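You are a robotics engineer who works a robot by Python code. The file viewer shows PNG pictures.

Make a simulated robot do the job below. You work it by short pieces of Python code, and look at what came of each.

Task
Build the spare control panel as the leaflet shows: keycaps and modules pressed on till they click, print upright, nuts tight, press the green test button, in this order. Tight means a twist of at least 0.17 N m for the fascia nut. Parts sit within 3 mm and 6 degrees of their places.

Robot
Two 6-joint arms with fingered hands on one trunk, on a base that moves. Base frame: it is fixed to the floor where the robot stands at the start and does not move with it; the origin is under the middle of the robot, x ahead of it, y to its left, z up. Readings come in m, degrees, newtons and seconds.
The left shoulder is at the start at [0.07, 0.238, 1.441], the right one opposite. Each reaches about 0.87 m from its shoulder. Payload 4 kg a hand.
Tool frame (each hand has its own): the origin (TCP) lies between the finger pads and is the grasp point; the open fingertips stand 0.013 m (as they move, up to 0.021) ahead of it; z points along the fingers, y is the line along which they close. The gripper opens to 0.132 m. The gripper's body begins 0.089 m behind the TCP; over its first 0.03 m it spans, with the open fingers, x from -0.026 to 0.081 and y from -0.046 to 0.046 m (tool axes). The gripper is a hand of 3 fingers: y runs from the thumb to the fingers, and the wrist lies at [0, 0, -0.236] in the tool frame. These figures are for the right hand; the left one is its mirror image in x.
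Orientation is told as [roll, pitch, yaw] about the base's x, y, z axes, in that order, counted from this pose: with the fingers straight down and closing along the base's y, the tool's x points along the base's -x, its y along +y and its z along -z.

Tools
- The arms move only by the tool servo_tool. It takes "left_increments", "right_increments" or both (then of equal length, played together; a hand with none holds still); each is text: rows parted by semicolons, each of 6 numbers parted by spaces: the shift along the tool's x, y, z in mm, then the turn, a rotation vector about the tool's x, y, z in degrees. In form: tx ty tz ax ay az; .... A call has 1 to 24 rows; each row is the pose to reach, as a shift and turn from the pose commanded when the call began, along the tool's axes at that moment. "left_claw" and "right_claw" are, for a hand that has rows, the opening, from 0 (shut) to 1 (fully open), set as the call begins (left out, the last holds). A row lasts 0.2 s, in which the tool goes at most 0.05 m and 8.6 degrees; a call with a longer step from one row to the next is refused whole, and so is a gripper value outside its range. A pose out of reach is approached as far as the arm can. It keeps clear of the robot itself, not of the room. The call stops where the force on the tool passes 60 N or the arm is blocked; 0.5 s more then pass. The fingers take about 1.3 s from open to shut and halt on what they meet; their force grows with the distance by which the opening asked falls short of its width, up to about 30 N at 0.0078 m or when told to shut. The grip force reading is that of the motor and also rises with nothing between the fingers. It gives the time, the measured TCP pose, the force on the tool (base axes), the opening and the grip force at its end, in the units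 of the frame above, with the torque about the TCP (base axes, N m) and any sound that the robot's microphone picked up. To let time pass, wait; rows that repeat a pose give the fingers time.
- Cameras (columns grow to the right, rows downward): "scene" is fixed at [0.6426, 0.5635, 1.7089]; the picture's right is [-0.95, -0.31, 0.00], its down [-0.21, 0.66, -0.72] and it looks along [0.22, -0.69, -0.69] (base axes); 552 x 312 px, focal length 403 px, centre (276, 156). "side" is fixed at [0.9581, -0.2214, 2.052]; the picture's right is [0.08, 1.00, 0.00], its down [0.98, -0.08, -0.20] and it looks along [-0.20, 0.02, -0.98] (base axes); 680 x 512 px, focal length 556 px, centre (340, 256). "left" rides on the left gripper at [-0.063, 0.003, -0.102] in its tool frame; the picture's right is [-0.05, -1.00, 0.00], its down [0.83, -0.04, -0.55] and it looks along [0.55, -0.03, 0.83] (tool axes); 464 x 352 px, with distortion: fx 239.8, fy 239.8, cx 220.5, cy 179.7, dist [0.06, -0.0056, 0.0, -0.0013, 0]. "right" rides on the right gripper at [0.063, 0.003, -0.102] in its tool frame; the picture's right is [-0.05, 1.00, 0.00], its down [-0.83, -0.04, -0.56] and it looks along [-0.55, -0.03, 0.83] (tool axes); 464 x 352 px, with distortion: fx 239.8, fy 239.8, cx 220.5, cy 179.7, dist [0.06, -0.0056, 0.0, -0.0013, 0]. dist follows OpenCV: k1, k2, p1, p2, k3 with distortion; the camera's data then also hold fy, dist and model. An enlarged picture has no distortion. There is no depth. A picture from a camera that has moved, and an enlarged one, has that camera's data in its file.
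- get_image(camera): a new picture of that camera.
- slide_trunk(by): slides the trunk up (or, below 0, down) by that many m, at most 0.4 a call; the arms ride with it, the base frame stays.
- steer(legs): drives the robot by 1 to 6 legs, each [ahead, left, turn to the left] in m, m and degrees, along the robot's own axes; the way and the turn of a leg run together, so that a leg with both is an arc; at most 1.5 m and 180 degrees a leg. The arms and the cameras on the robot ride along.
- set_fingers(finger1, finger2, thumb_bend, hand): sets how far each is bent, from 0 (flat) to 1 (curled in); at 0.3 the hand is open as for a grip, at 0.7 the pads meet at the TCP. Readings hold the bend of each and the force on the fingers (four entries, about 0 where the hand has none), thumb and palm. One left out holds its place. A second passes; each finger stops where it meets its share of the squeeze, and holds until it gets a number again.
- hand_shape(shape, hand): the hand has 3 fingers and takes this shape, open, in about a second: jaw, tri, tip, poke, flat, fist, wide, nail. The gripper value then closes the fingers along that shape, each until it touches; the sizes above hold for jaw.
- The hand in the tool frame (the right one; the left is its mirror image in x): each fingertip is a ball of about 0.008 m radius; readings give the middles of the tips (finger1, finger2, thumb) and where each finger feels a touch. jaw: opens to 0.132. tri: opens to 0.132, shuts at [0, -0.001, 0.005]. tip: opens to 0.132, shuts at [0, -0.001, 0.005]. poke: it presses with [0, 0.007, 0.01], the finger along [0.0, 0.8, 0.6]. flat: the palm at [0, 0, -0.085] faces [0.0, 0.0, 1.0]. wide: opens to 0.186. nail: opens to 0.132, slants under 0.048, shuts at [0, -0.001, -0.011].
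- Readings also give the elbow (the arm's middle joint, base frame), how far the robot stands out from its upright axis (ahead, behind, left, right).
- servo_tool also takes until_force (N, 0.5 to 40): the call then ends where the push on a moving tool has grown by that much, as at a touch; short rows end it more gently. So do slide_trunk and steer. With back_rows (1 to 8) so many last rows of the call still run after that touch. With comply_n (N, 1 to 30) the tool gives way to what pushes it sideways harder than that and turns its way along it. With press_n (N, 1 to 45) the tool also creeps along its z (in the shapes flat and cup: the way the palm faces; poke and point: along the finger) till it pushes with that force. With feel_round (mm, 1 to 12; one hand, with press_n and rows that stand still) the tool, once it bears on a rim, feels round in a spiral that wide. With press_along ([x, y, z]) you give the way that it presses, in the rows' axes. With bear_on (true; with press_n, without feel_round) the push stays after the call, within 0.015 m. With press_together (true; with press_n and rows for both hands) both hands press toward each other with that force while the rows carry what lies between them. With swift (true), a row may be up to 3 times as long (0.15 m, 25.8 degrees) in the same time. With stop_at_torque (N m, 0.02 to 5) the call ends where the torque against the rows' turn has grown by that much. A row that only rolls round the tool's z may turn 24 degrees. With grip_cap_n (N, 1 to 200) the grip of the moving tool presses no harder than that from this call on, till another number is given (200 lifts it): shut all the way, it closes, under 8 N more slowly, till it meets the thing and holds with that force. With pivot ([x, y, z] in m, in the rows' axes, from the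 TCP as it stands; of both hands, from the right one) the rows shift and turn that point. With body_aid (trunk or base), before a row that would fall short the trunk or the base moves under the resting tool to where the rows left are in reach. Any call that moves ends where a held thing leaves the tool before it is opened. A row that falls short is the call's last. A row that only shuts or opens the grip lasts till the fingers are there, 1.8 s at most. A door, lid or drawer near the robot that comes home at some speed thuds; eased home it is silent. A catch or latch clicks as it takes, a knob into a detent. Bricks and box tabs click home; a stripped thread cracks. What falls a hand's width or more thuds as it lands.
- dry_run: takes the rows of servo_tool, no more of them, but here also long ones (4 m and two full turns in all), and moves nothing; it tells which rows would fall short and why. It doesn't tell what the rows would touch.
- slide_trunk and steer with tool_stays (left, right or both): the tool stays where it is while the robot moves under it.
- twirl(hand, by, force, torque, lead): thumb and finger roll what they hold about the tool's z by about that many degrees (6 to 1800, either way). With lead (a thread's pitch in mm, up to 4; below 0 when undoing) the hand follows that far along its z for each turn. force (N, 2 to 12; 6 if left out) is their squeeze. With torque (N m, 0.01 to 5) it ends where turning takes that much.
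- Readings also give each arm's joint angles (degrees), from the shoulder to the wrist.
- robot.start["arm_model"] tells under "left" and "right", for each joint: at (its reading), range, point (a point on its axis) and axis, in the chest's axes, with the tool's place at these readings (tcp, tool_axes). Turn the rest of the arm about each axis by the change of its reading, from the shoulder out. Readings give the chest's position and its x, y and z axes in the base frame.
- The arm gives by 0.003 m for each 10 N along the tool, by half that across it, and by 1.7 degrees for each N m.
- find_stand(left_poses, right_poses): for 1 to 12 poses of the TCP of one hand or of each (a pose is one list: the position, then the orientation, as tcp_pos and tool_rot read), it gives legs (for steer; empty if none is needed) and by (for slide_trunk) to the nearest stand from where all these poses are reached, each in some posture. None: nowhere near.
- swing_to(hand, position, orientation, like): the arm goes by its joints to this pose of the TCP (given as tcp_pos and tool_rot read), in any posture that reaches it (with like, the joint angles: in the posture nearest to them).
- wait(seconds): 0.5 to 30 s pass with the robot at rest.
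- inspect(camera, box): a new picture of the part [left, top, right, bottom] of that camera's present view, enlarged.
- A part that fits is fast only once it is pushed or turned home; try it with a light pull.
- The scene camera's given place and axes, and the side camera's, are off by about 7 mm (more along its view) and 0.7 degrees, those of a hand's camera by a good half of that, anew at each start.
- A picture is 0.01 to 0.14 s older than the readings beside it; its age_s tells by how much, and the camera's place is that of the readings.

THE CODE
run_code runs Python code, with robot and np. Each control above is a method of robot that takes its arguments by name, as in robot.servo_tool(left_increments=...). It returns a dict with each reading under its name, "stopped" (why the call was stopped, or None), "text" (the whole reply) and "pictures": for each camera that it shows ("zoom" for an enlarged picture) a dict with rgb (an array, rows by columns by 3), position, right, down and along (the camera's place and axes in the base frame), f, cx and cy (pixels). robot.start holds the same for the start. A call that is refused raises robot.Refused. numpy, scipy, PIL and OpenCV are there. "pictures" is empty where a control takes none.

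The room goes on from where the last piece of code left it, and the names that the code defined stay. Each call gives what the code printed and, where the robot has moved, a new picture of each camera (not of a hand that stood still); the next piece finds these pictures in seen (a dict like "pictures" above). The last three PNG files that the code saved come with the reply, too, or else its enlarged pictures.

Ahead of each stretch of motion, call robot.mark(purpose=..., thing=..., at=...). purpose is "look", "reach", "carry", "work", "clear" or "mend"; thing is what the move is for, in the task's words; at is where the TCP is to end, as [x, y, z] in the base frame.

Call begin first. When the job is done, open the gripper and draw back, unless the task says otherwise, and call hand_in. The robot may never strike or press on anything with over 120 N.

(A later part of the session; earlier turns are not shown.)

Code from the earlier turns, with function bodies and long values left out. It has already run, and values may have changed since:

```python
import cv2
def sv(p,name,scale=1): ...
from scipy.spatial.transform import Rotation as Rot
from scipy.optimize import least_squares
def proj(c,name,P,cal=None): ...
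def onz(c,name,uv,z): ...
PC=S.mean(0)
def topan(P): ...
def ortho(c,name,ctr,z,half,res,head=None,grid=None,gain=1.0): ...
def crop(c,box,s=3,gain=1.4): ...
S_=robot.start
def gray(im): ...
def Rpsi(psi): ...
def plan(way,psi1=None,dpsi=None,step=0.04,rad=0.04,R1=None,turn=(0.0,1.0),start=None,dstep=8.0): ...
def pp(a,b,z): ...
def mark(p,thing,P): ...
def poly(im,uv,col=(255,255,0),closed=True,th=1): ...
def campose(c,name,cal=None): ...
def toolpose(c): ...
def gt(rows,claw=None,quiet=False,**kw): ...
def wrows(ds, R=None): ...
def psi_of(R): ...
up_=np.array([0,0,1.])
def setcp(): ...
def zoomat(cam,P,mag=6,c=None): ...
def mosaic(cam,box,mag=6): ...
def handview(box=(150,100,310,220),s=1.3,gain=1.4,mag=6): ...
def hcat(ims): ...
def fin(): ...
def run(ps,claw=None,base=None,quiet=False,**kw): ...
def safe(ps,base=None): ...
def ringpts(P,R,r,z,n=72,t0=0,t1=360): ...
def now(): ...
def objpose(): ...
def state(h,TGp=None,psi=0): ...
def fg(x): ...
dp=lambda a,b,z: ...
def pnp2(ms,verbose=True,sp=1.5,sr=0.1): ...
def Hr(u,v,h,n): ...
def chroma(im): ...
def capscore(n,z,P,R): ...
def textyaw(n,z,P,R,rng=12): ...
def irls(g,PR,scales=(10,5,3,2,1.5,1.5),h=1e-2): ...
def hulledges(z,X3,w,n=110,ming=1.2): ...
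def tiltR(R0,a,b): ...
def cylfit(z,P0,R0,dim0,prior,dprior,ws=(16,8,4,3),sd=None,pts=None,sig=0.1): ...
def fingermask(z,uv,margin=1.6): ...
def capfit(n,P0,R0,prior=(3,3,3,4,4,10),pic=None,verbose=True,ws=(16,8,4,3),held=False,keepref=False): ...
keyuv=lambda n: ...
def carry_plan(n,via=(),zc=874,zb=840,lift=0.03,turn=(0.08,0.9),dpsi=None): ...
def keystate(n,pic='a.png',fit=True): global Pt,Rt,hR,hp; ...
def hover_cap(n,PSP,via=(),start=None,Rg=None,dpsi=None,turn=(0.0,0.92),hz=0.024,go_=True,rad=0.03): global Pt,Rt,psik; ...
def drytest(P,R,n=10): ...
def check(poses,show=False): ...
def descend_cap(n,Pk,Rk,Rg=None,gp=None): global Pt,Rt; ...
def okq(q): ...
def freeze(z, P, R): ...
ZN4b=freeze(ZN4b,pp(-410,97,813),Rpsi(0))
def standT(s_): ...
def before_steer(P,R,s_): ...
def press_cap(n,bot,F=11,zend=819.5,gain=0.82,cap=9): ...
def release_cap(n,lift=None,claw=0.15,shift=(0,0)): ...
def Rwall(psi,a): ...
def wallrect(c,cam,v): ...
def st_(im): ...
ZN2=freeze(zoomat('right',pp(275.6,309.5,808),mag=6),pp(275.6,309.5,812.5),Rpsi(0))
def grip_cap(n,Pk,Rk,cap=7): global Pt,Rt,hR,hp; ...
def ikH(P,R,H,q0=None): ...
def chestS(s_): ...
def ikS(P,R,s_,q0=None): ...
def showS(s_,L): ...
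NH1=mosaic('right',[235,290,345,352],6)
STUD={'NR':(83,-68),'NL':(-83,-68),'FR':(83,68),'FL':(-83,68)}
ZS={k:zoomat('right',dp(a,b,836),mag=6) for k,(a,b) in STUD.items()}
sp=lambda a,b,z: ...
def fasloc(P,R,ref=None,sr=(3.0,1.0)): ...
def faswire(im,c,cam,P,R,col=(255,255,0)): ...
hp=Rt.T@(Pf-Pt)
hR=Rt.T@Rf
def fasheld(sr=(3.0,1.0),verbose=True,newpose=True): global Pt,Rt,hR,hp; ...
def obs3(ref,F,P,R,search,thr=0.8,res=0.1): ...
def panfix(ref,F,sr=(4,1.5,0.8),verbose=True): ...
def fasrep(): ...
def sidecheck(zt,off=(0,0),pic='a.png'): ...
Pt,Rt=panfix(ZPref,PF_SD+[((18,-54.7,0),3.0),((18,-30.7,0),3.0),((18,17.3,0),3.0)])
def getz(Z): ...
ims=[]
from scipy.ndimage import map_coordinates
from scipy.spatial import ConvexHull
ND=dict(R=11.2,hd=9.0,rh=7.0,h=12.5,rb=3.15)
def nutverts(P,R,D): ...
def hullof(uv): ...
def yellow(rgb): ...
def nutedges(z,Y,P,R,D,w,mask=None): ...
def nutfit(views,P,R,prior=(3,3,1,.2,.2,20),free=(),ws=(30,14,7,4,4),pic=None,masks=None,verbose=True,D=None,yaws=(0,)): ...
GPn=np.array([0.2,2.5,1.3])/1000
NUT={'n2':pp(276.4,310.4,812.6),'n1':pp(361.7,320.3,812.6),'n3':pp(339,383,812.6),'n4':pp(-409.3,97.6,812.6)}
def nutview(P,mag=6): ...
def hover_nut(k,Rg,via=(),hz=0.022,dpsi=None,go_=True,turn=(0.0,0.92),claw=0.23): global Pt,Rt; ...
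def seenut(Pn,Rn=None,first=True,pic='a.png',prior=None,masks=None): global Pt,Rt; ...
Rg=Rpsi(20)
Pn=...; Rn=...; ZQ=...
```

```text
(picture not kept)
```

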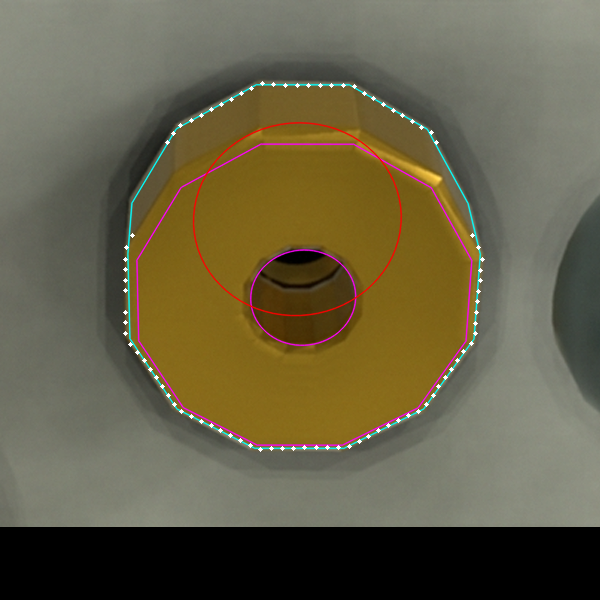

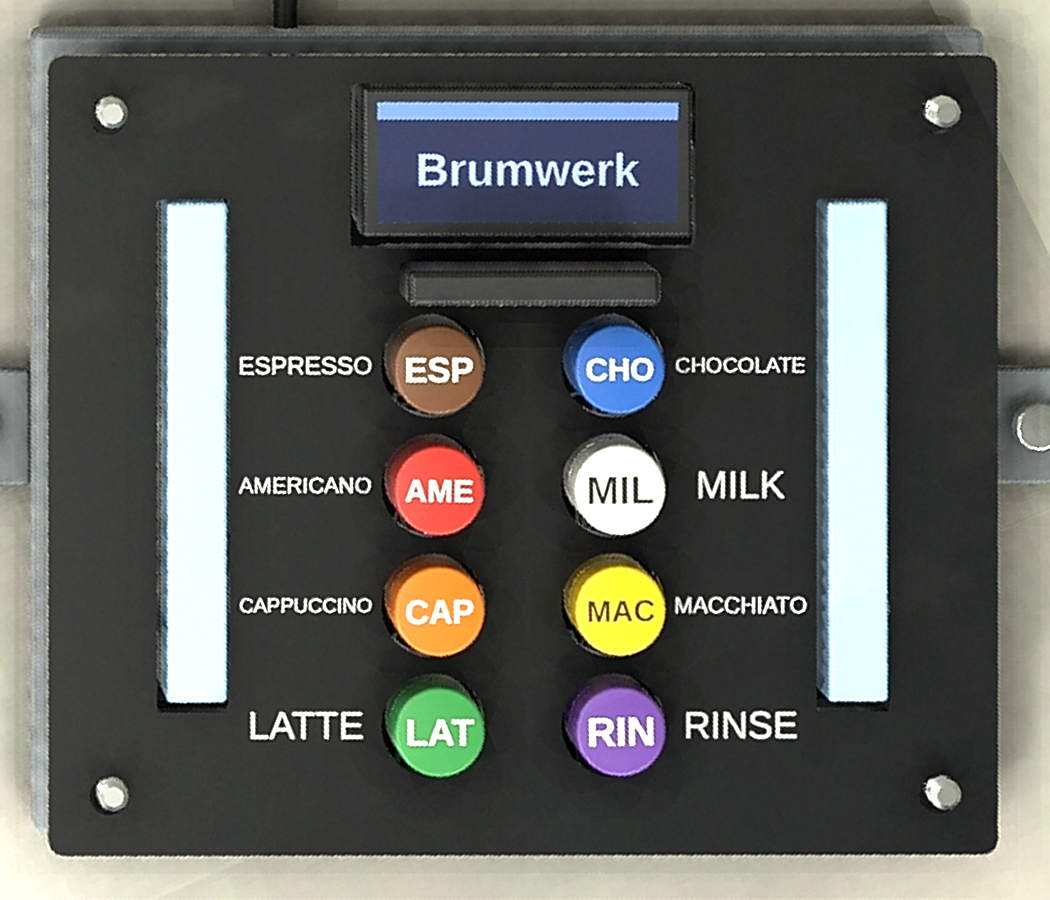

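```python
def descend_nut(Pn,Rn,Rg=None):
    Rg=Rt if Rg is None else Rt@Rot.from_rotvec(Rot.from_matrix(Rt.T@Rg).as_rotvec()*0.7).as_matrix()
    Pg=Pn-Rg@GPn+up_*0.0003; lat=(Pg-Pt)*np.array([1,1,0]); Pg=Pg-lat*0.2; dz=Pt[2]-Pg[2]
    mark('reach','fascia nut',Pg)
    r=run([(Pg+up_*dz*f,Rg) for f in (0.78,0.48,0.22,0.07,0,0)],until_force=3.5)
    return seenut(Pn,Rn,first=True)
Pn,Rn=descend_nut(Pn,Rn)
```

```text
t 355.4 stop None | pan [280.5 309.5 815.8] rpy [0.0, 0.2] psi 20.0 F [-0.9, 0.6, -0.9] T [0.02, -0.02, 0.02] w 0.0306 gf 0.0 q [-12.6, 47.7, 0.0, 49.8, 63.5, -53.8, -71.5] H 1.4676
   extra {"right joints allow a turn about the tool's z of": [240.0, -100.0]}
nut [ 0.81 -0.39 -1.43 -0.32  0.1   0.15] +- [0.05 0.04 0.09 0.43 0.22 0.4 ] in 92/102 top [276.04 310.08 814.31] {}
in tool [-0.53  2.92  1.4 ] tool [279.  310.6 815.7]
at 355 s; pictures: scene, right, side, z.png, a.png
```

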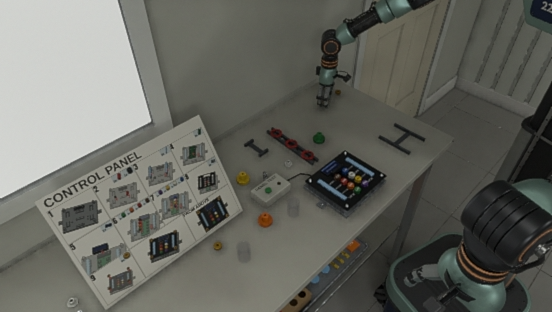

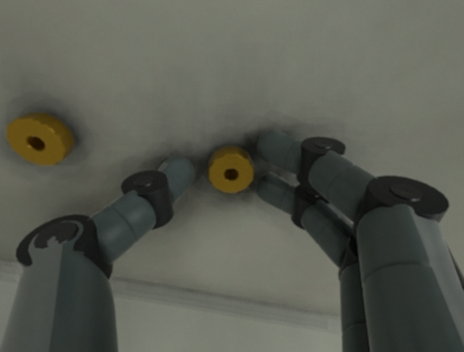

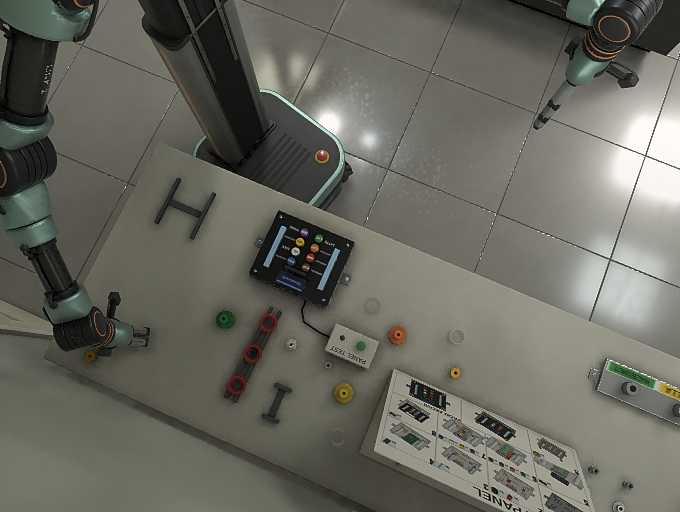

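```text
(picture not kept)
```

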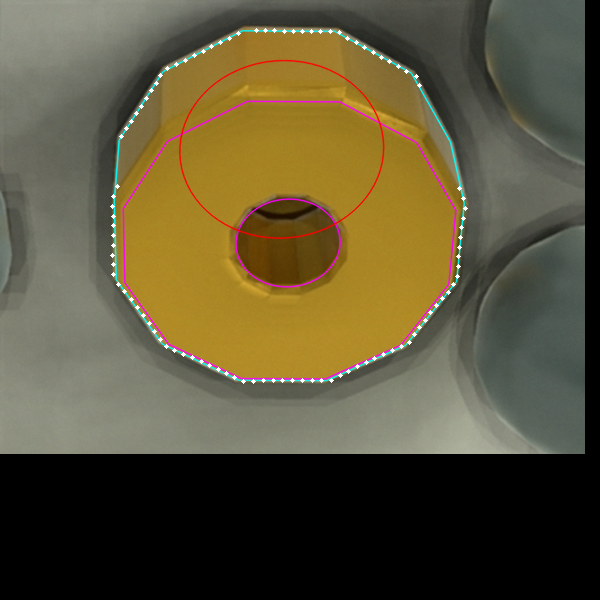

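```python
ND['R']=11.39
r=gt([(0,0,0)]*4,claw=0,grip_cap_n=7)
print(S_['right_fingertips'],S_['right_finger forces'])
def tipmask(z,P,R,grow=1.2):
    m=np.zeros(z['rgb'].shape[:2],np.uint8); cp=campose(z,'right')[0]; ft=np.array(S_['right_fingertips'])
    for t_,rad,x0,sg in zip(ft,(7.7,7.7,8.7),(12,-12,0),(1,1,-1)):
        c0=np.array([x0/1000,t_[1],0.0052 if sg>0 else 0.0039]); c1=c0+np.array([0,sg*0.012,-0.018])
        for f in np.linspace(0,1,7):
            X=P+R@(c0+(c1-c0)*f); q=proj(z,'right',X); cv2.circle(m,(int(q[0]),int(q[1])),int(z['f']*(rad+grow)/1000/np.linalg.norm(X-cp)),1,-1)
    return m>0
def heldnut(Pn,Rn,prior=(2,2,1,3,3,10),pic='a.png',newpose=True,ws=(20,10,6,4,4),yaws=(0,)):
    global Pt,Rt,hp,hR
    if newpose:
        c=setcp(); P1,R1=toolpose(c); Pn=P1+R1@Rt.T@(Pn-Pt); Rn=R1@Rt.T@Rn; Pt,Rt=P1,R1
    z=nutview(Pn); fin()
    P,R,_=nutfit([z],Pn,Rn,prior=prior,pic=pic,masks=[tipmask(z,Pt,Rt)],ws=ws,yaws=yaws); hp=Rt.T@(P-Pt); hR=Rt.T@R
    print('in tool',np.round(hp*1000,2),'axis in tool',np.round(np.degrees(hR[:2,2]),2)); return P,R
Pn,Rn=heldnut(Pn,Rn)
```

```text
t 357.2 stop None | pan [280.4 309.5 815.8] rpy [0.0, 0.2] psi 20.0 F [-0.6, 0.1, 1.0] T [0.02, 0.01, -0.02] w 0.0138 gf 7.5 q [-12.6, 47.7, 0.0, 49.8, 63.5, -53.8, -71.5] H 1.4676
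   extra {'left_mean force': [0.03, 0.1, -0.06], 'right_mean force': [-0.06, 0.27, 0.03], 'right_touch': [[0.0081, 0.0084, 0.0052], [-0.0082, 0.0096, 0.0051], [-0.0003, -0.0096, 0.004]], "right joints allow a turn about the tool's z of": [240.0, -100.0]}
[[0.0122, 0.0129, 0.0049], [-0.0115, 0.0139, 0.0052], [-0.0001, -0.0172, 0.0034]] [3.7, 2.5, 0.0, 0.0, 5.5, 0.0]
nut [-0.24 -1.73 -0.13  1.59  0.72 -4.97] +- [0.13 0.09 0.36 0.85 1.02 0.62] in 50/52 top [277.75 310.37 814.43] {}
in tool [-0.22  1.2   1.28] axis in tool [ 1.02 -1.02]
at 357 s; pictures: scene, right, side, z.png, a.png
```

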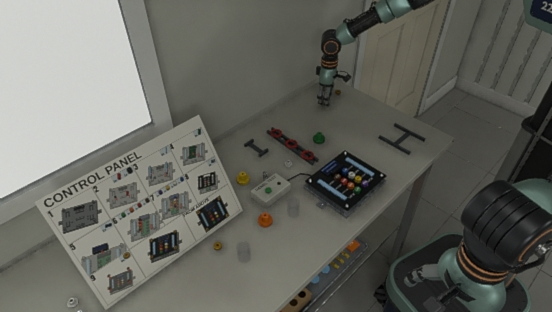

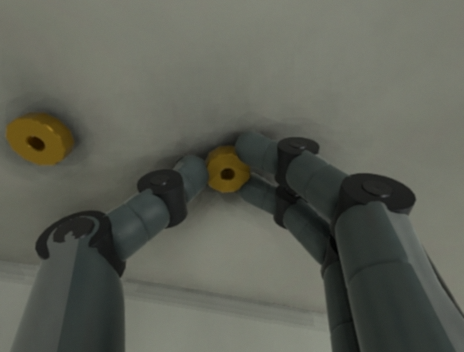

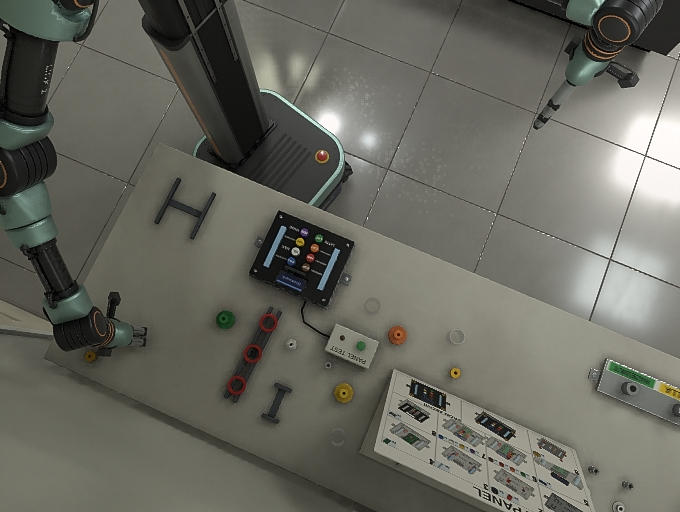

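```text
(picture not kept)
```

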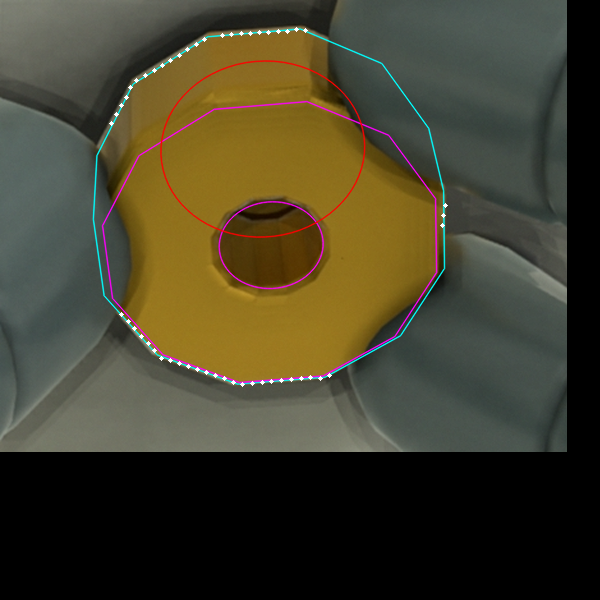

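```python
sd=lambda a,b,z: dp(a+0.17,b-0.15,z)
def carry_nut(s,psi,via=(),zb=866,lift=0.025,dpsi=None,turn=(0.06,0.97),zc=None):
    a,b=STUD[s]; Rg=Rpsi(psi); Pg=sd(a,b,zb)-Rg@(hp+hR@np.array([0,0,ND['h']/1000]))
    ps=plan([Pt+up_*lift]+list(via)+[Pg],R1=Rg,dpsi=psi-psi_of(Rt) if dpsi is None else dpsi,start=(Pt,Rt),rad=0.03,turn=turn)+[(Pg,Rg)]
    print([tuple(int(x) for x in np.round(topan(p[0])*1000)) for p in ps]); return ps
Pt,Rt=now()
ps=carry_nut('FR',143,via=[pp(215,235,872)])
if safe(ps):
    mark('carry','fascia nut',ps[-1][0]); r=run(ps)
    Pt,Rt=toolpose(setcp()); Pn,Rn=heldnut(*objpose(),newpose=False)
    sv(handview((120,60,340,300),0.7,1.6),'b.png')
```

```text
[(276, 307, 834), (266, 295, 845), (255, 282, 852), (243, 268, 858), (232, 255, 864), (220, 241, 868), (208, 226, 872), (196, 212, 873), (185, 197, 874), (173, 182, 874), (161, 168, 875), (150, 153, 876), (138, 138, 876), (126, 124, 877), (114, 109, 878), (103, 94, 878), (91, 80, 879), (82, 68, 879), (82, 68, 879)]
rows 19 ik err 0.0000 qmin [ -23.   21.    0.   56.   21.  -85. -156.] qmax [ -9.  52.   0.  95.  64. -55. -67.] qend [  -9.   21.    0.   95.   21.  -85. -156.]
t 361.5 stop None | pan [ 84.7  69.8 879.2] rpy [0.2, 0.4] psi 142.7 F [0.1, 0.1, 0.1] T [0.0, 0.0, -0.01] w 0.0137 gf 7.3 q [-9.9, 22.0, 0.0, 95.7, 21.3, -85.6, -155.7] H 1.4677
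   extra {'right_touch': [[0.0083, 0.0084, 0.0052], [-0.0067, 0.0098, 0.0046], [-0.0017, -0.01, 0.0042]], "right joints allow a turn about the tool's z of": [320.0, -10.0]}
nut [ 0.07  0.21  0.26  2.87 -2.23  0.84] +- [0.1  0.1  0.29 0.99 1.06 0.74] in 56/57 top [ 85.1   67.45 877.7 ] {}
in tool [-0.19  1.42  1.54] axis in tool [-0.47 -4.33]
at 361 s; pictures: scene, right, side, z.png, a.png, b.png
```

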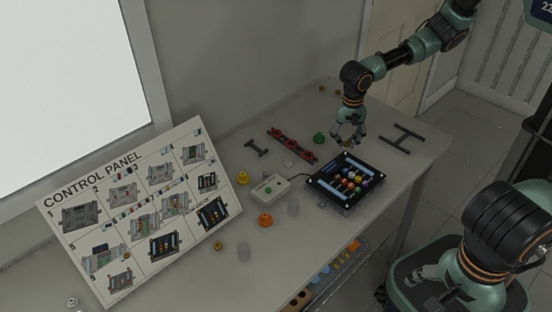

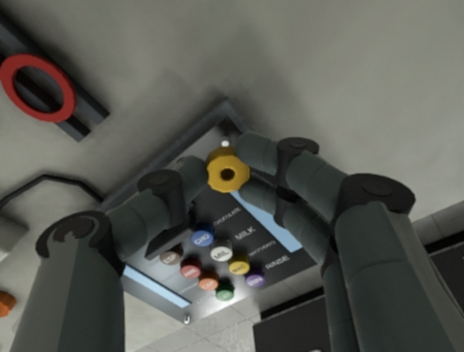

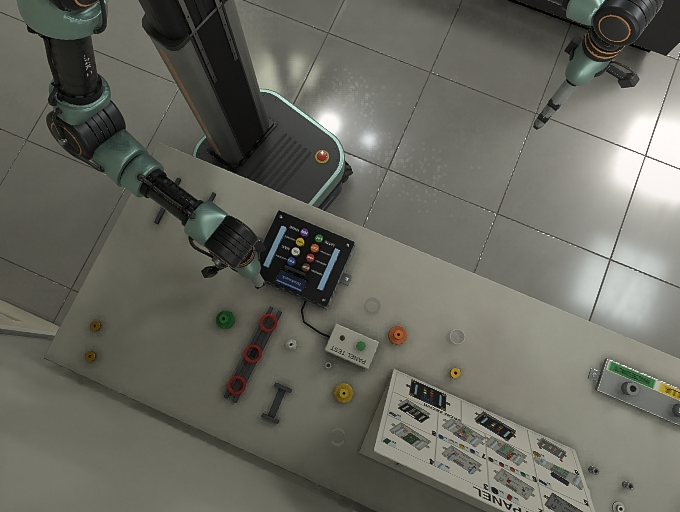

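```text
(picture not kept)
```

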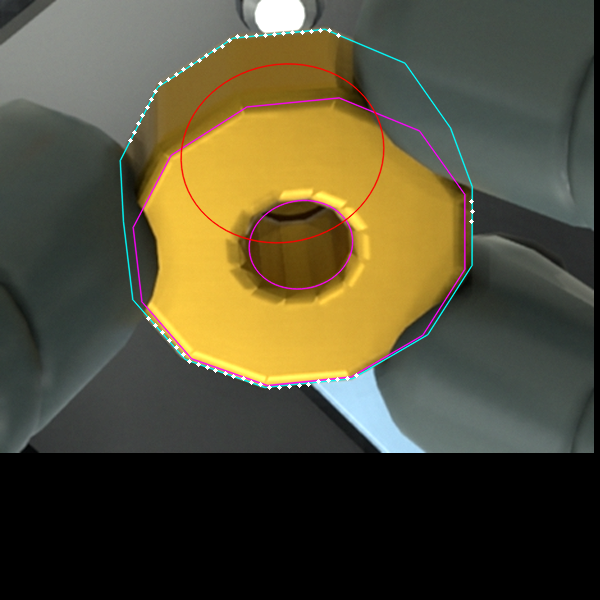

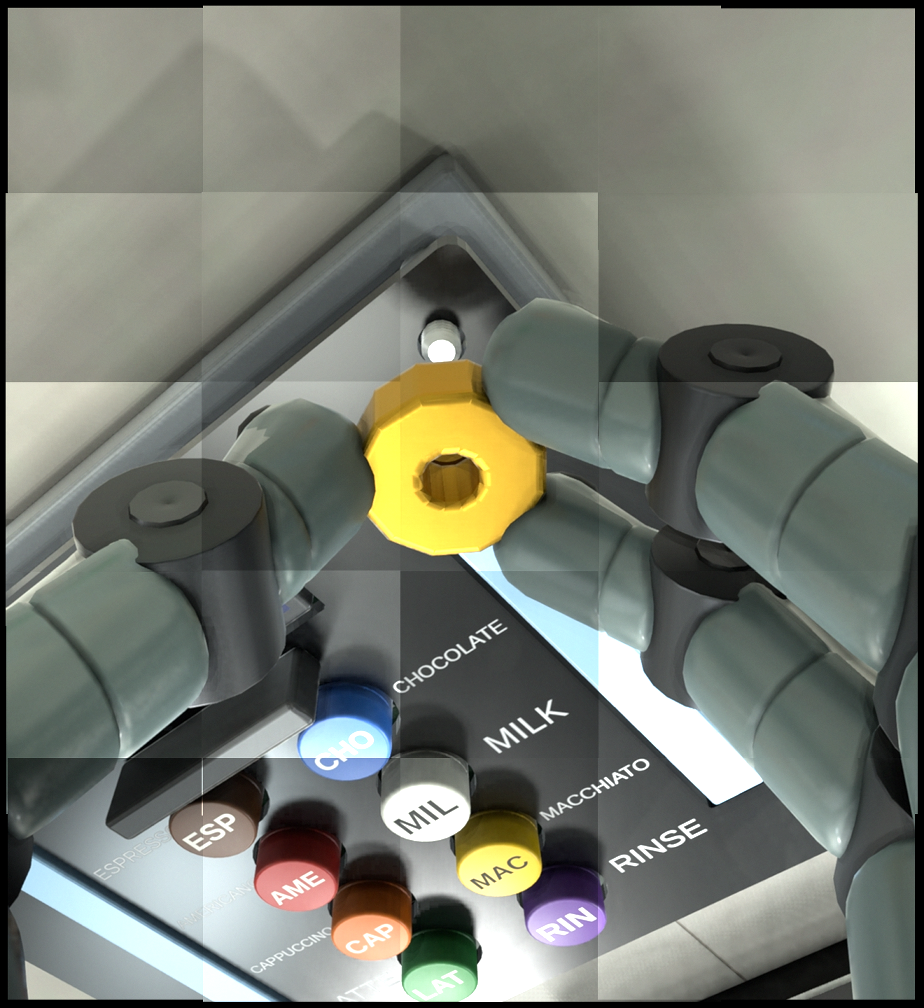

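```python
QF=[((a,b,0),3.6) for b in (18,-6,-30,-54) for a in (-52,-44,-36,36,44,52)]+[((a,b-0.7,7.7),4.2) for a in (-18,18) for b in (18,-6,-30,-54)]+[((a,57,2.1),4.0) for a in (-17,-6,6,17)]
QO=sd(0,0,834.9); Qref=(ZQ,'side',QO.copy(),Rpsi(0))
def qfix(sr=(4,1.5,0.8),extra=(),verbose=True,thr=0.85,F=None,ref=None):
    c=setcp()
    for s in sr:
        ob=obs3(ref or Qref,F or QF,QO,Rpsi(0),s,thr=thr)
        P,R=pnp2(ob+list(extra),verbose=verbose and s==sr[-1],sp=2.5,sr=0.2)
    fin(); qfix.ob=ob; return P,R
def studview(s,pic='b.png'):
    a,b=STUD[s]; z=zoomat('right',sd(a,b,838),mag=6)
    im=ortho(z,'right',sd(a,b,0),0.8403,0.007,0.000025,grid=0.001,gain=1.0); cv2.circle(im,(280,280),80,(255,0,0),1); sv(im,pic); fin(); return z
Pt,Rt=qfix(); bot=state(ND['h'],topan(sd(83,68,0))*1000,psi_of(Rt@hR))
print([m[4] for m in qfix.ob])
z=studview('FR')
```

```text
pnp [-1.44 -0.47  0.78] [-0.12 -0.01 -0.06] n 24 med 0.062 out 6 tool [ 82.81  69.22 878.44] psi 142.86
bottom [ 83.11  68.71 864.84] rot [ 3.98 -1.18 -0.04] off [0.27 1.06]
[(36, 18), (44, 18), (52, 18), (36, -6), (44, -6), (52, -6), (-52, -30), (-44, -30), (-36, -30), (36, -30), (44, -30), (52, -30), (-52, -54), (36, -54), (44, -54), (52, -54), (-18, 17.3), (-18, -6.7), (-18, -30.7), (-18, -54.7), (18, 17.3), (18, -6.7), (18, -30.7), (18, -54.7)]
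at 361 s; pictures: b.png, z.png
```

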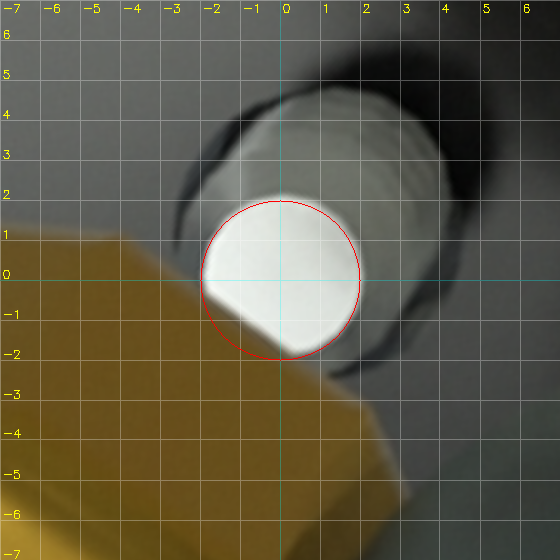

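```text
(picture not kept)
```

```python
print([(m[4],np.round((proj(m[0],'right',m[1])-m[2])/m[0]['f']*170,2).tolist()) for m in qfix.ob if np.linalg.norm(proj(m[0],'right',m[1])-m[2])/m[0]['f']*170>0.15])
Pn,Rn=objpose(); z=nutview(Pn); fin()
d=crop(z,(40,0,420,354),3.0,1.3); raw=d['rgb'].copy(); im=d['rgb']; V=proj(d,'right',nutverts(Pn,Rn,ND))
for i in range(12):
    for j in range(4): cv2.circle(im,tuple(np.round(V[12*j+i]).astype(int)),2,(255,0,255) if j<2 else (0,255,255),-1)
sv(im,'a.png')
```

```text
[((-18, 17.3), [0.02, -0.16]), ((-18, -6.7), [0.05, -0.2]), ((-18, -30.7), [0.04, -0.21]), ((-18, -54.7), [0.07, -0.24]), ((18, 17.3), [0.05, -0.19]), ((18, -6.7), [0.07, -0.21]), ((18, -30.7), [0.07, -0.23]), ((18, -54.7), [0.07, -0.26])]
at 361 s; pictures: z.png, a.png
```

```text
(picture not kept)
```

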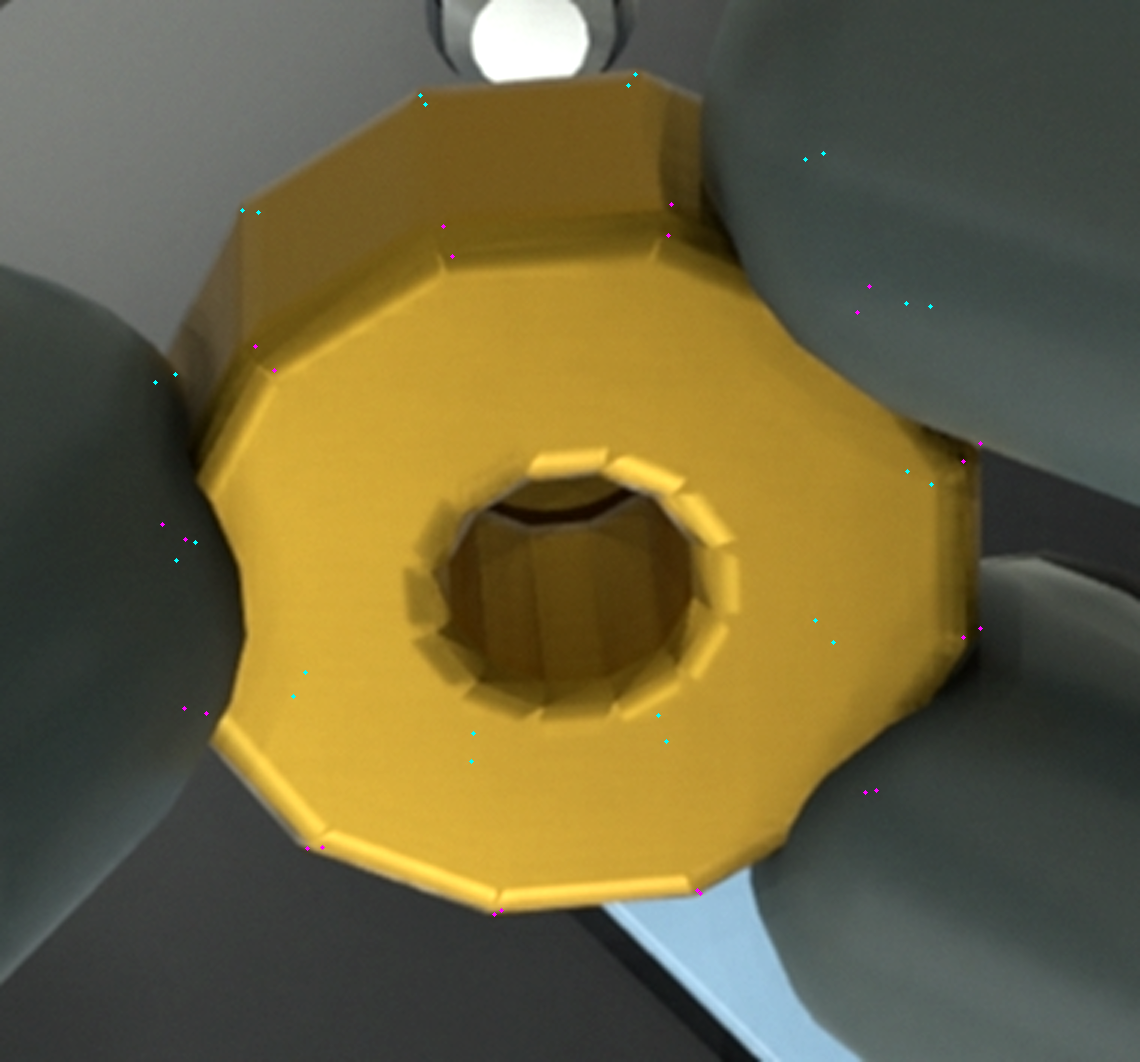

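```python
QF=[((a,b,0),3.6) for b in (18,-6,-30,-54) for a in (-52,-44,-36,36,44,52)]+[((a,b-0.7,8.05),4.2) for a in (-18,18) for b in (18,-6,-30,-54)]+[((a,57,2.1),4.0) for a in (-17,-6,6,17)]
def nutheld(pic='a.png'):
    # tilt prior: 2.6 deg toward the thumb
    global hR
    yaw=Rot.from_matrix(hR).as_euler('ZYX',degrees=True)[0]; hR=Rot.from_euler('x',2.6,degrees=True).as_matrix()@Rot.from_euler('z',yaw,degrees=True).as_matrix()
    return heldnut(*objpose(),prior=(2,2,1,0.6,0.6,10),newpose=False,pic=pic,ws=(12,6,4,4))
def nutstate(s,held=True):
    global Pt,Rt
    Pt,Rt=qfix()
    if held: nutheld()
    Po,Ro=objpose(); b=topan(Po+Ro@np.array([0,0,ND['h']/1000]))*1000; T=topan(sd(*STUD[s],0))[:2]*1000
    print('hub bottom off',np.round(b[:2]-T,2),'z %.2f'%b[2],'lean',np.round(np.degrees(topan(PC+Ro[:,2])[:2]),1),'tool lean',np.round(np.degrees(topan(PC+Rt[:,2])[:2]),2)); return b,T
b,T=nutstate('FR')
e=(T-b[:2])*0.8; dz=b[2]-842.5
mark('carry','fascia nut',Pt-up_*dz/1000)
r=gt(wrows([(e[0],e[1],-dz*f) for f in (0.25,0.55,0.8,0.95,1,1)],Rt),until_force=3)
b,T=nutstate('FR')
```

```text
pnp [-1.42 -0.22  0.47] [-0.04 -0.03 -0.11] n 24 med 0.020 out 0 tool [ 82.84  69.31 878.76] psi 142.88
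nut [ 0.09 -0.11 -0.29  0.49 -0.21 -0.37] +- [0.08 0.06 0.19 0.61 0.54 0.58] in 57/57 top [ 83.87  68.43 877.51] {}
in tool [-0.08  1.35  1.25] axis in tool [-0.09 -3.12]
hub bottom off [0.56 1.21] z 865.43 lean [-2.2  2. ] tool lean [0.34 0.21]
t 363.0 stop None | pan [ 84.   67.4 855.4] rpy [0.2, 0.4] psi 142.6 F [0.8, -0.3, -0.5] T [0.0, 0.01, -0.03] w 0.0137 gf 6.1 q [-8.8, 19.9, 0.0, 90.8, 19.5, -82.2, -157.5] H 1.4677
   extra {'right_touch': [[0.0078, 0.0086, 0.0052], [-0.0067, 0.0097, 0.0042], [-0.001, -0.0102, 0.0038]], "right joints allow a turn about the tool's z of": [330.0, -10.0]}
pnp [-1.29  1.98  0.28] [-0.02 -0.01 -0.09] n 27 med 0.027 out 0 tool [ 81.18  67.81 855.61] psi 142.83
nut [-0.03  0.14 -0.04  2.01  0.12  0.76] +- [0.08 0.07 0.18 0.77 0.52 0.58] in 56/57 top [ 82.27  66.81 854.39] {}
in tool [-0.15  1.47  1.22] axis in tool [ 0.6  -4.51]
hub bottom off [-1.18 -0.11] z 842.33 lean [-2.9  3.5] tool lean [0.33 0.25]
at 363 s; pictures: scene, right, side, z.png, a.png
```

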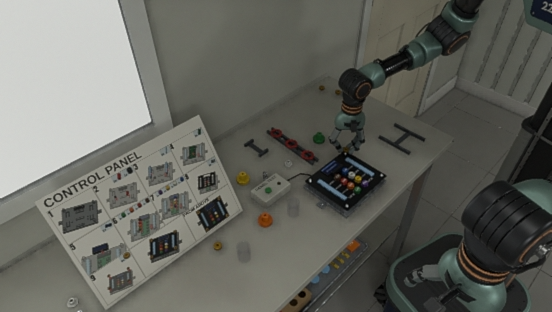

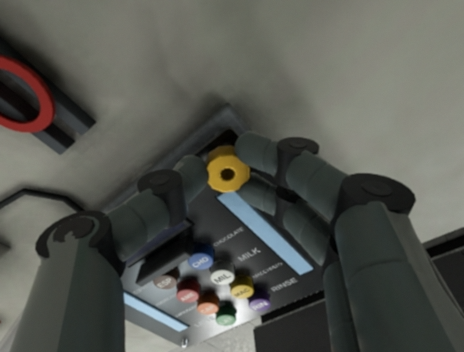

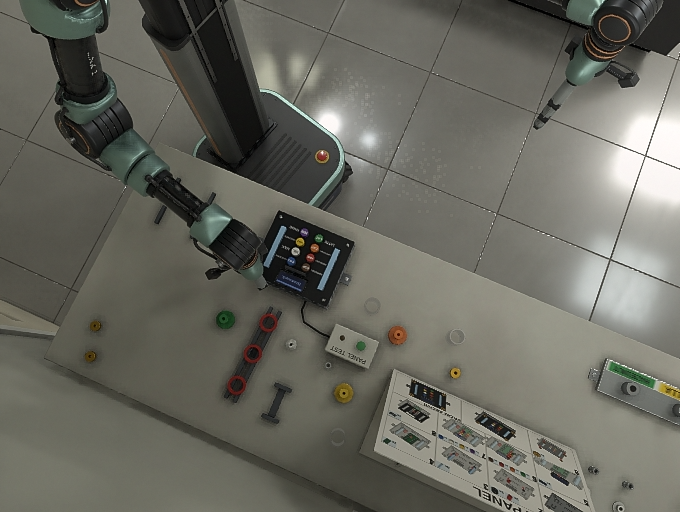

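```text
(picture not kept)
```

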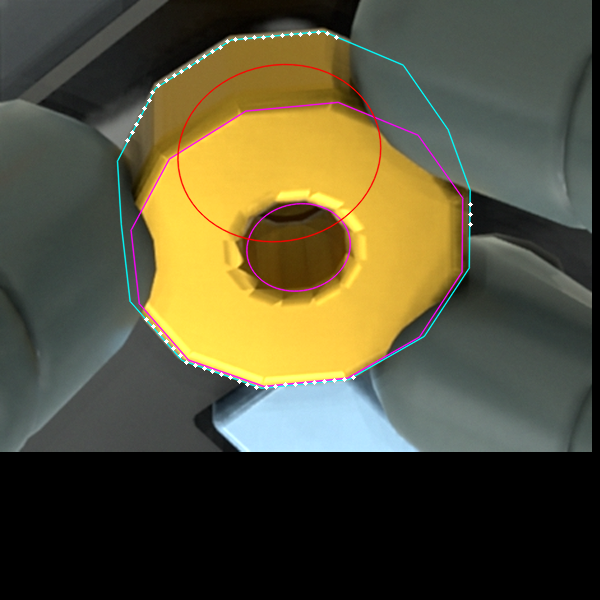

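```python
e=(T-b[:2])*0.9
mark('work','fascia nut',Pt-up_*0.004)
r=gt(wrows([(e[0],e[1],-z) for z in (0.6,1.5,2.5,3.5,4.5,5.5,6.5,7.5)],Rt),until_force=3)
b,T=nutstate('FR')
print(S_['right_fingertips'],S_['right_finger forces'])
```

```text
t 364.6 stop stopped in row 6 (right hand): the force on the tool changed by as much as was asked; the commanded pose now lies on the row's line, as far along as the tool got | pan [ 84.4  69.5 853.1] rpy [0.2, 0.4] psi 142.6 F [0.8, 0.2, 0.3] T [-0.02, 0.01, -0.01] w 0.0138 gf 7.1 q [-8.7, 19.8, 0.0, 90.2, 19.5, -81.7, -157.7] H 1.4677
   extra {'right_touch': [[0.0076, 0.0082, 0.005], [-0.0079, 0.0085, 0.005], [-0.001, -0.0097, 0.0046]], "right joints allow a turn about the tool's z of": [330.0, -10.0], 'stopped in row 6 (right hand)': "the force on the tool changed by as much as was asked; the commanded pose now lies on the row's line, as far along as the tool got"}
pnp [-0.3   0.03  0.54] [-0.07 -0.07 -0.13] n 27 med 0.024 out 0 tool [ 82.07  68.21 852.73] psi 142.81
nut [ 0.27 -0.44 -0.54 -0.79 -0.39 -1.23] +- [0.09 0.08 0.22 0.83 0.66 0.68] in 49/49 top [ 83.12  67.71 852.07] {}
in tool [0.23 1.14 0.67] axis in tool [-0.57 -1.92]
hub bottom off [-0.04  0.25] z 839.98 lean [-1.5  0.9] tool lean [0.37 0.2 ]
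[[0.0117, 0.012, 0.0045], [-0.0124, 0.0134, 0.0053], [-0.0001, -0.0172, 0.0034]] [4.3, 3.0, 0.0, 0.0, 5.9, 0.0]
at 365 s; pictures: scene, side, z.png, a.png
```

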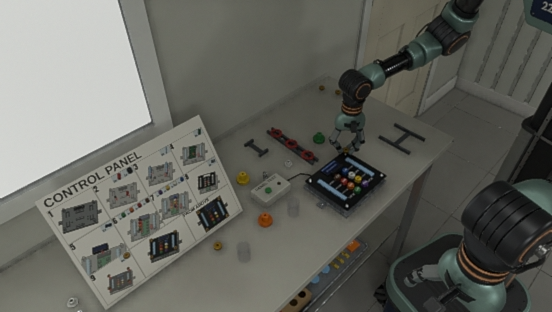

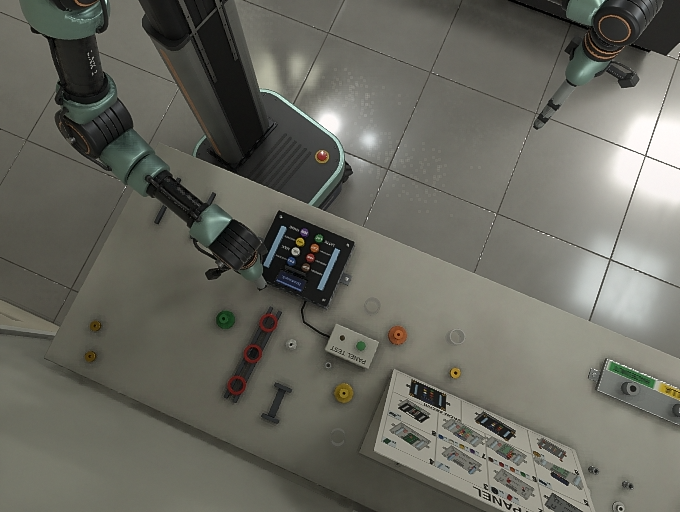

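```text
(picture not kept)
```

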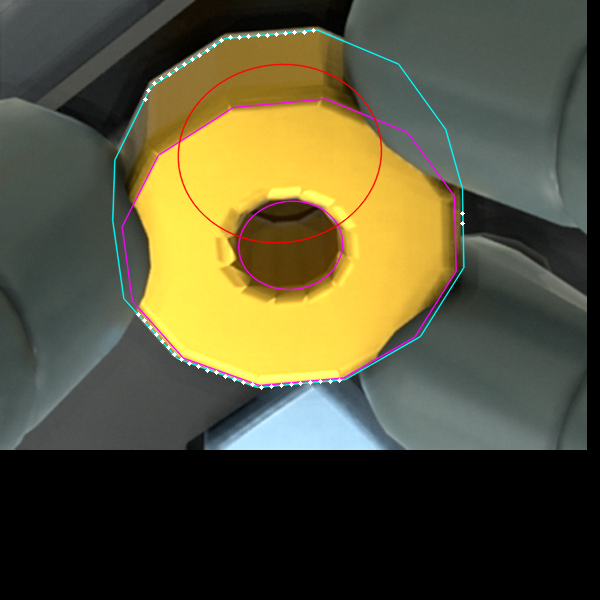

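```python
def turnrows(total,step=23.0,dz=0.0,pre=0,post=0,shift=(0,0,0)):
    n=int(np.ceil(abs(total)/step+0.5)); w=np.ones(n); w[0]=0.5; a=np.cumsum(w)/w.sum()*total
    rows=[(*shift,0,0,0)]*pre+[(shift[0],shift[1],shift[2]+dz*x/total,0,0,x) for x in a]
    return rows+[rows[-1]]*post
mark('work','fascia nut',Pt-up_*0.001)
try:
    r=gt(turnrows(318),pivot=[0.0001,0.0009,0.0],press_n=3,stop_at_torque=0.15)
    b,T=nutstate('FR',held=False)
    Pn,Rn=heldnut(*objpose(),prior=(2,2,1.5,1,1,15),newpose=False,yaws=(0,10,20)); print('nut top',np.round(topan(Pn)*1000-np.r_[T,0],2))
    print(S_['right_fingertips'],S_['right_finger forces'])
except robot.Refused as e: print('refused',e)
```

```text
t 369.0 stop None | pan [ 84.8  68.6 851.5] rpy [0.3, 0.1] psi 184.9 F [0.1, 0.0, 3.2] T [-0.02, 0.0, 0.02] w 0.0134 gf 7.1 q [-8.7, 19.7, 0.0, 89.8, 19.5, -81.2, 160.1] H 1.4677
   extra {'right_touch': [[0.0083, 0.008, 0.0055], [-0.0071, 0.0091, 0.0055], [-0.0004, -0.0104, 0.0044]], "right joints allow a turn about the tool's z of": [10.0, -330.0]}
pnp [-1.17  0.56 -0.42] [ 0.09  0.   -0.06] n 15 med 0.019 out 0 tool [ 81.71  67.7  851.21] psi -175.03
hub bottom off [-0.37  0.25] z 838.45 lean [-1.7 -0.6] tool lean [0.19 0.14]
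nut [-0.2   0.13 -0.55 -1.23  1.47  5.08] +- [0.15 0.15 0.53 0.83 1.63 0.8 ] in 44/47 top [ 82.86  67.8  851.1 ] {}
in tool [-0.01  1.16  0.11] axis in tool [-0.09 -0.07]
nut top [  0.02   0.15 851.1 ]
[[0.0124, 0.0114, 0.0065], [-0.0124, 0.0134, 0.0053], [0.0003, -0.0167, 0.0029]] [4.9, 3.6, 0.0, 0.0, 5.9, 0.0]
at 369 s; pictures: scene, right, side, z.png, a.png
```

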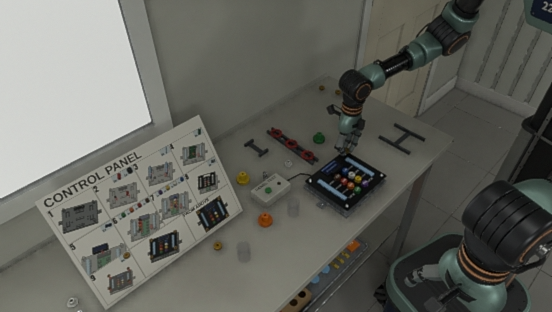

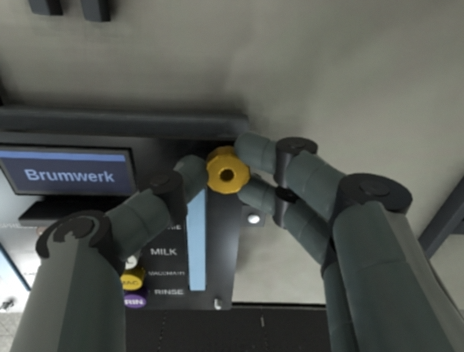

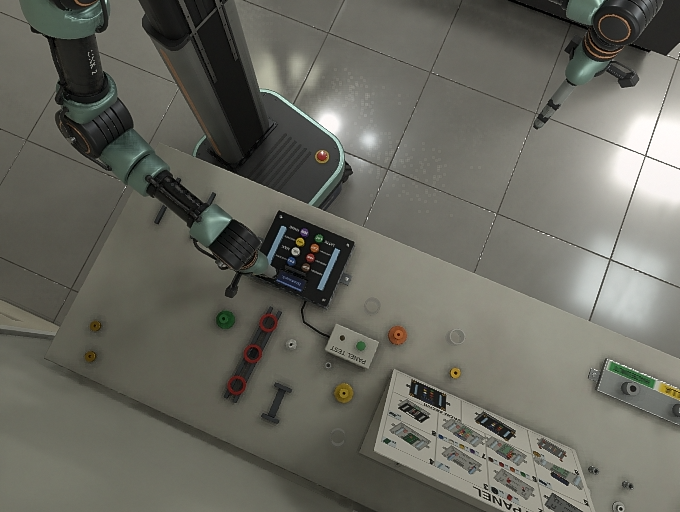

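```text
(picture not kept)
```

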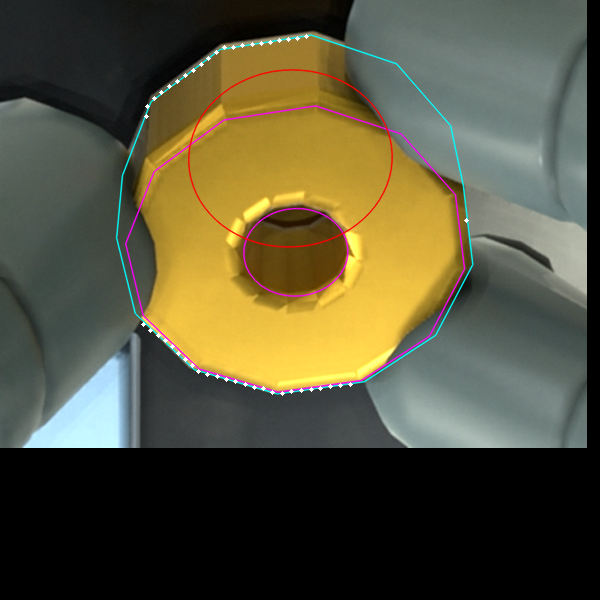

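```python
PIV=[0.0001,0.0010,0.0]
def back(a,claw=0.215,dz=0.0,quiet=True,shift=(0,0,0)):
    rows=[(0,0,0,0,0,0)]+turnrows(-a,step=23.5,shift=(shift[0],shift[1],dz))
    r=gt(rows,claw=claw,pivot=PIV,quiet=True); print('back  z %.1f q7 %.0f F'%(r['right_tcp_pos'][2]*1000,r['right_joint angles'][6]),r['right_ft_force'],r['stopped']); return r
def fwd(a,cap=6,tq=0.12,step=23.5,dz=0.0,**kw):
    rows=[(0,0,0,0,0,0)]+turnrows(a,step=step,dz=dz)
    r=gt(rows,claw=0,grip_cap_n=cap,pivot=PIV,stop_at_torque=tq,quiet=True,**kw)
    print('fwd   t %.1f z %.1f q7 %.0f F'%(r['t'],r['right_tcp_pos'][2]*1000,r['right_joint angles'][6]),r['right_ft_force'],'T',r['right_wrist_torque'],'w',r['right_grip_width'],'gf',r['right_finger_force'],r.get('heard'),r['stopped']); return r
def nuttop(s,zt,held=True,pic='a.png'):
    global Pt,Rt
    Pt,Rt=qfix(verbose=False); P0=sd(*STUD[s],zt); z=nutview(P0); fin()
    P,R,_=nutfit([z],P0,Rpsi(0),prior=(0.08,0.08,2,0.1,0.1,20),pic=pic,masks=[tipmask(z,Pt,Rt)],ws=(16,8,5,4),yaws=(0,10,20),verbose=False)
    print('nut top z %.2f off'%(P[2]*1000),np.round((topan(P)-topan(P0))[:2]*1000,2),'yaw %.1f'%(psi_of(R)%30),'| tool z %.2f nut in tool'%(Pt[2]*1000),np.round(Rt.T@(P-Pt)*1000,2),'n',len(qfix.ob)); return P,R
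Pn,Rn=nuttop('FR',851.1)
r=back(318)
if not r['stopped']:
    Pn,Rn=nuttop('FR',851.1,pic='b.png')
    r=fwd(318)
    Pn,Rn=nuttop('FR',850.2)
```

```text
nut top z 851.01 off [0.03 0.08] yaw 27.1 | tool z 851.21 nut in tool [-0.07  1.16  0.2 ] n 15
back  z 851.8 q7 -158 F [1.2, -0.6, -0.3] None
nut top z 850.90 off [-0.05  0.06] yaw 26.5 | tool z 851.33 nut in tool [-0.05  1.39  0.43] n 29
fwd   t 378.1 z 851.2 q7 160 F [1.7, 0.6, 0.6] T [-0.02, 0.0, 0.01] w 0.0142 gf 5.9 None None
nut top z 850.16 off [0.03 0.09] yaw 15.5 | tool z 850.19 nut in tool [0.02 1.07 0.04] n 15
at 378 s; pictures: scene, side, b.png, z.png, a.png
```

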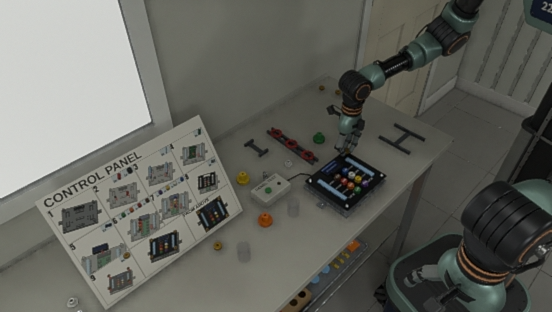

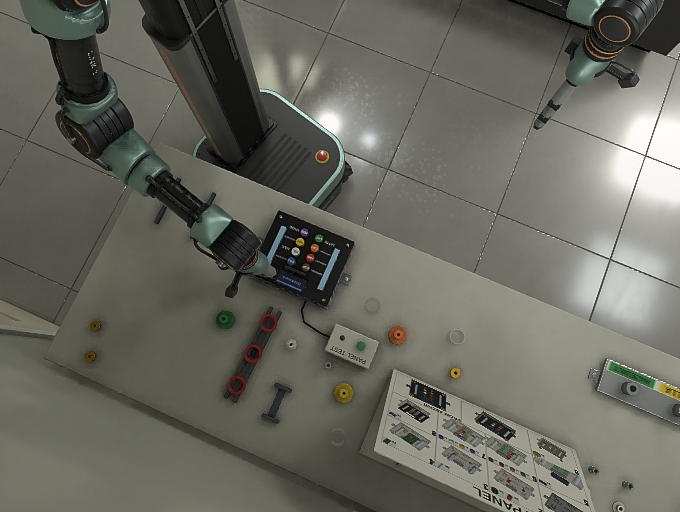

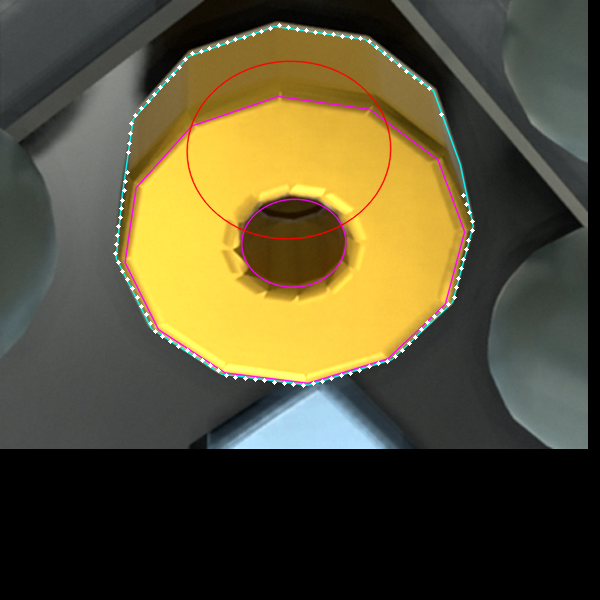

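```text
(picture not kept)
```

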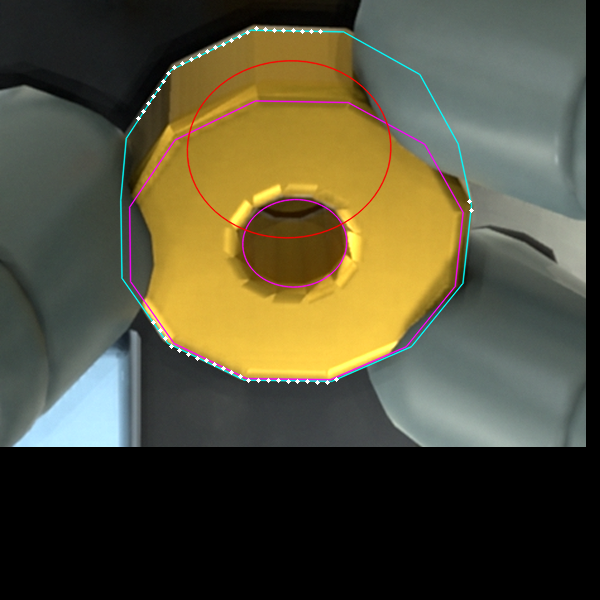

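```python
zt=850.16
for i in range(2):
    r=back(318)
    if r['stopped']: break
    r=fwd(318,tq=0.11)
    Pn,Rn=nuttop('FR',zt-0.88); zt=Pn[2]*1000
    if r['stopped']: break
```

```text
back  z 850.6 q7 -158 F [0.3, -0.7, -0.5] None
fwd   t 387.0 z 850.6 q7 160 F [2.2, 0.2, 0.8] T [-0.02, 0.02, -0.01] w 0.0132 gf 5.9 None None
nut top z 849.20 off [-0.05  0.02] yaw 3.1 | tool z 850.40 nut in tool [-0.18  0.85  1.2 ] n 16
back  z 850.3 q7 -158 F [-0.1, 0.6, 0.8] None
fwd   t 396.0 z 849.0 q7 160 F [-0.4, 1.3, -0.1] T [0.01, -0.02, 0.01] w 0.0121 gf 6.4 None None
nut top z 847.79 off [-0.8  -0.52] yaw 17.3 | tool z 849.13 nut in tool [0.28 1.69 1.35] n 15
at 396 s; pictures: scene, side, z.png, a.png
```

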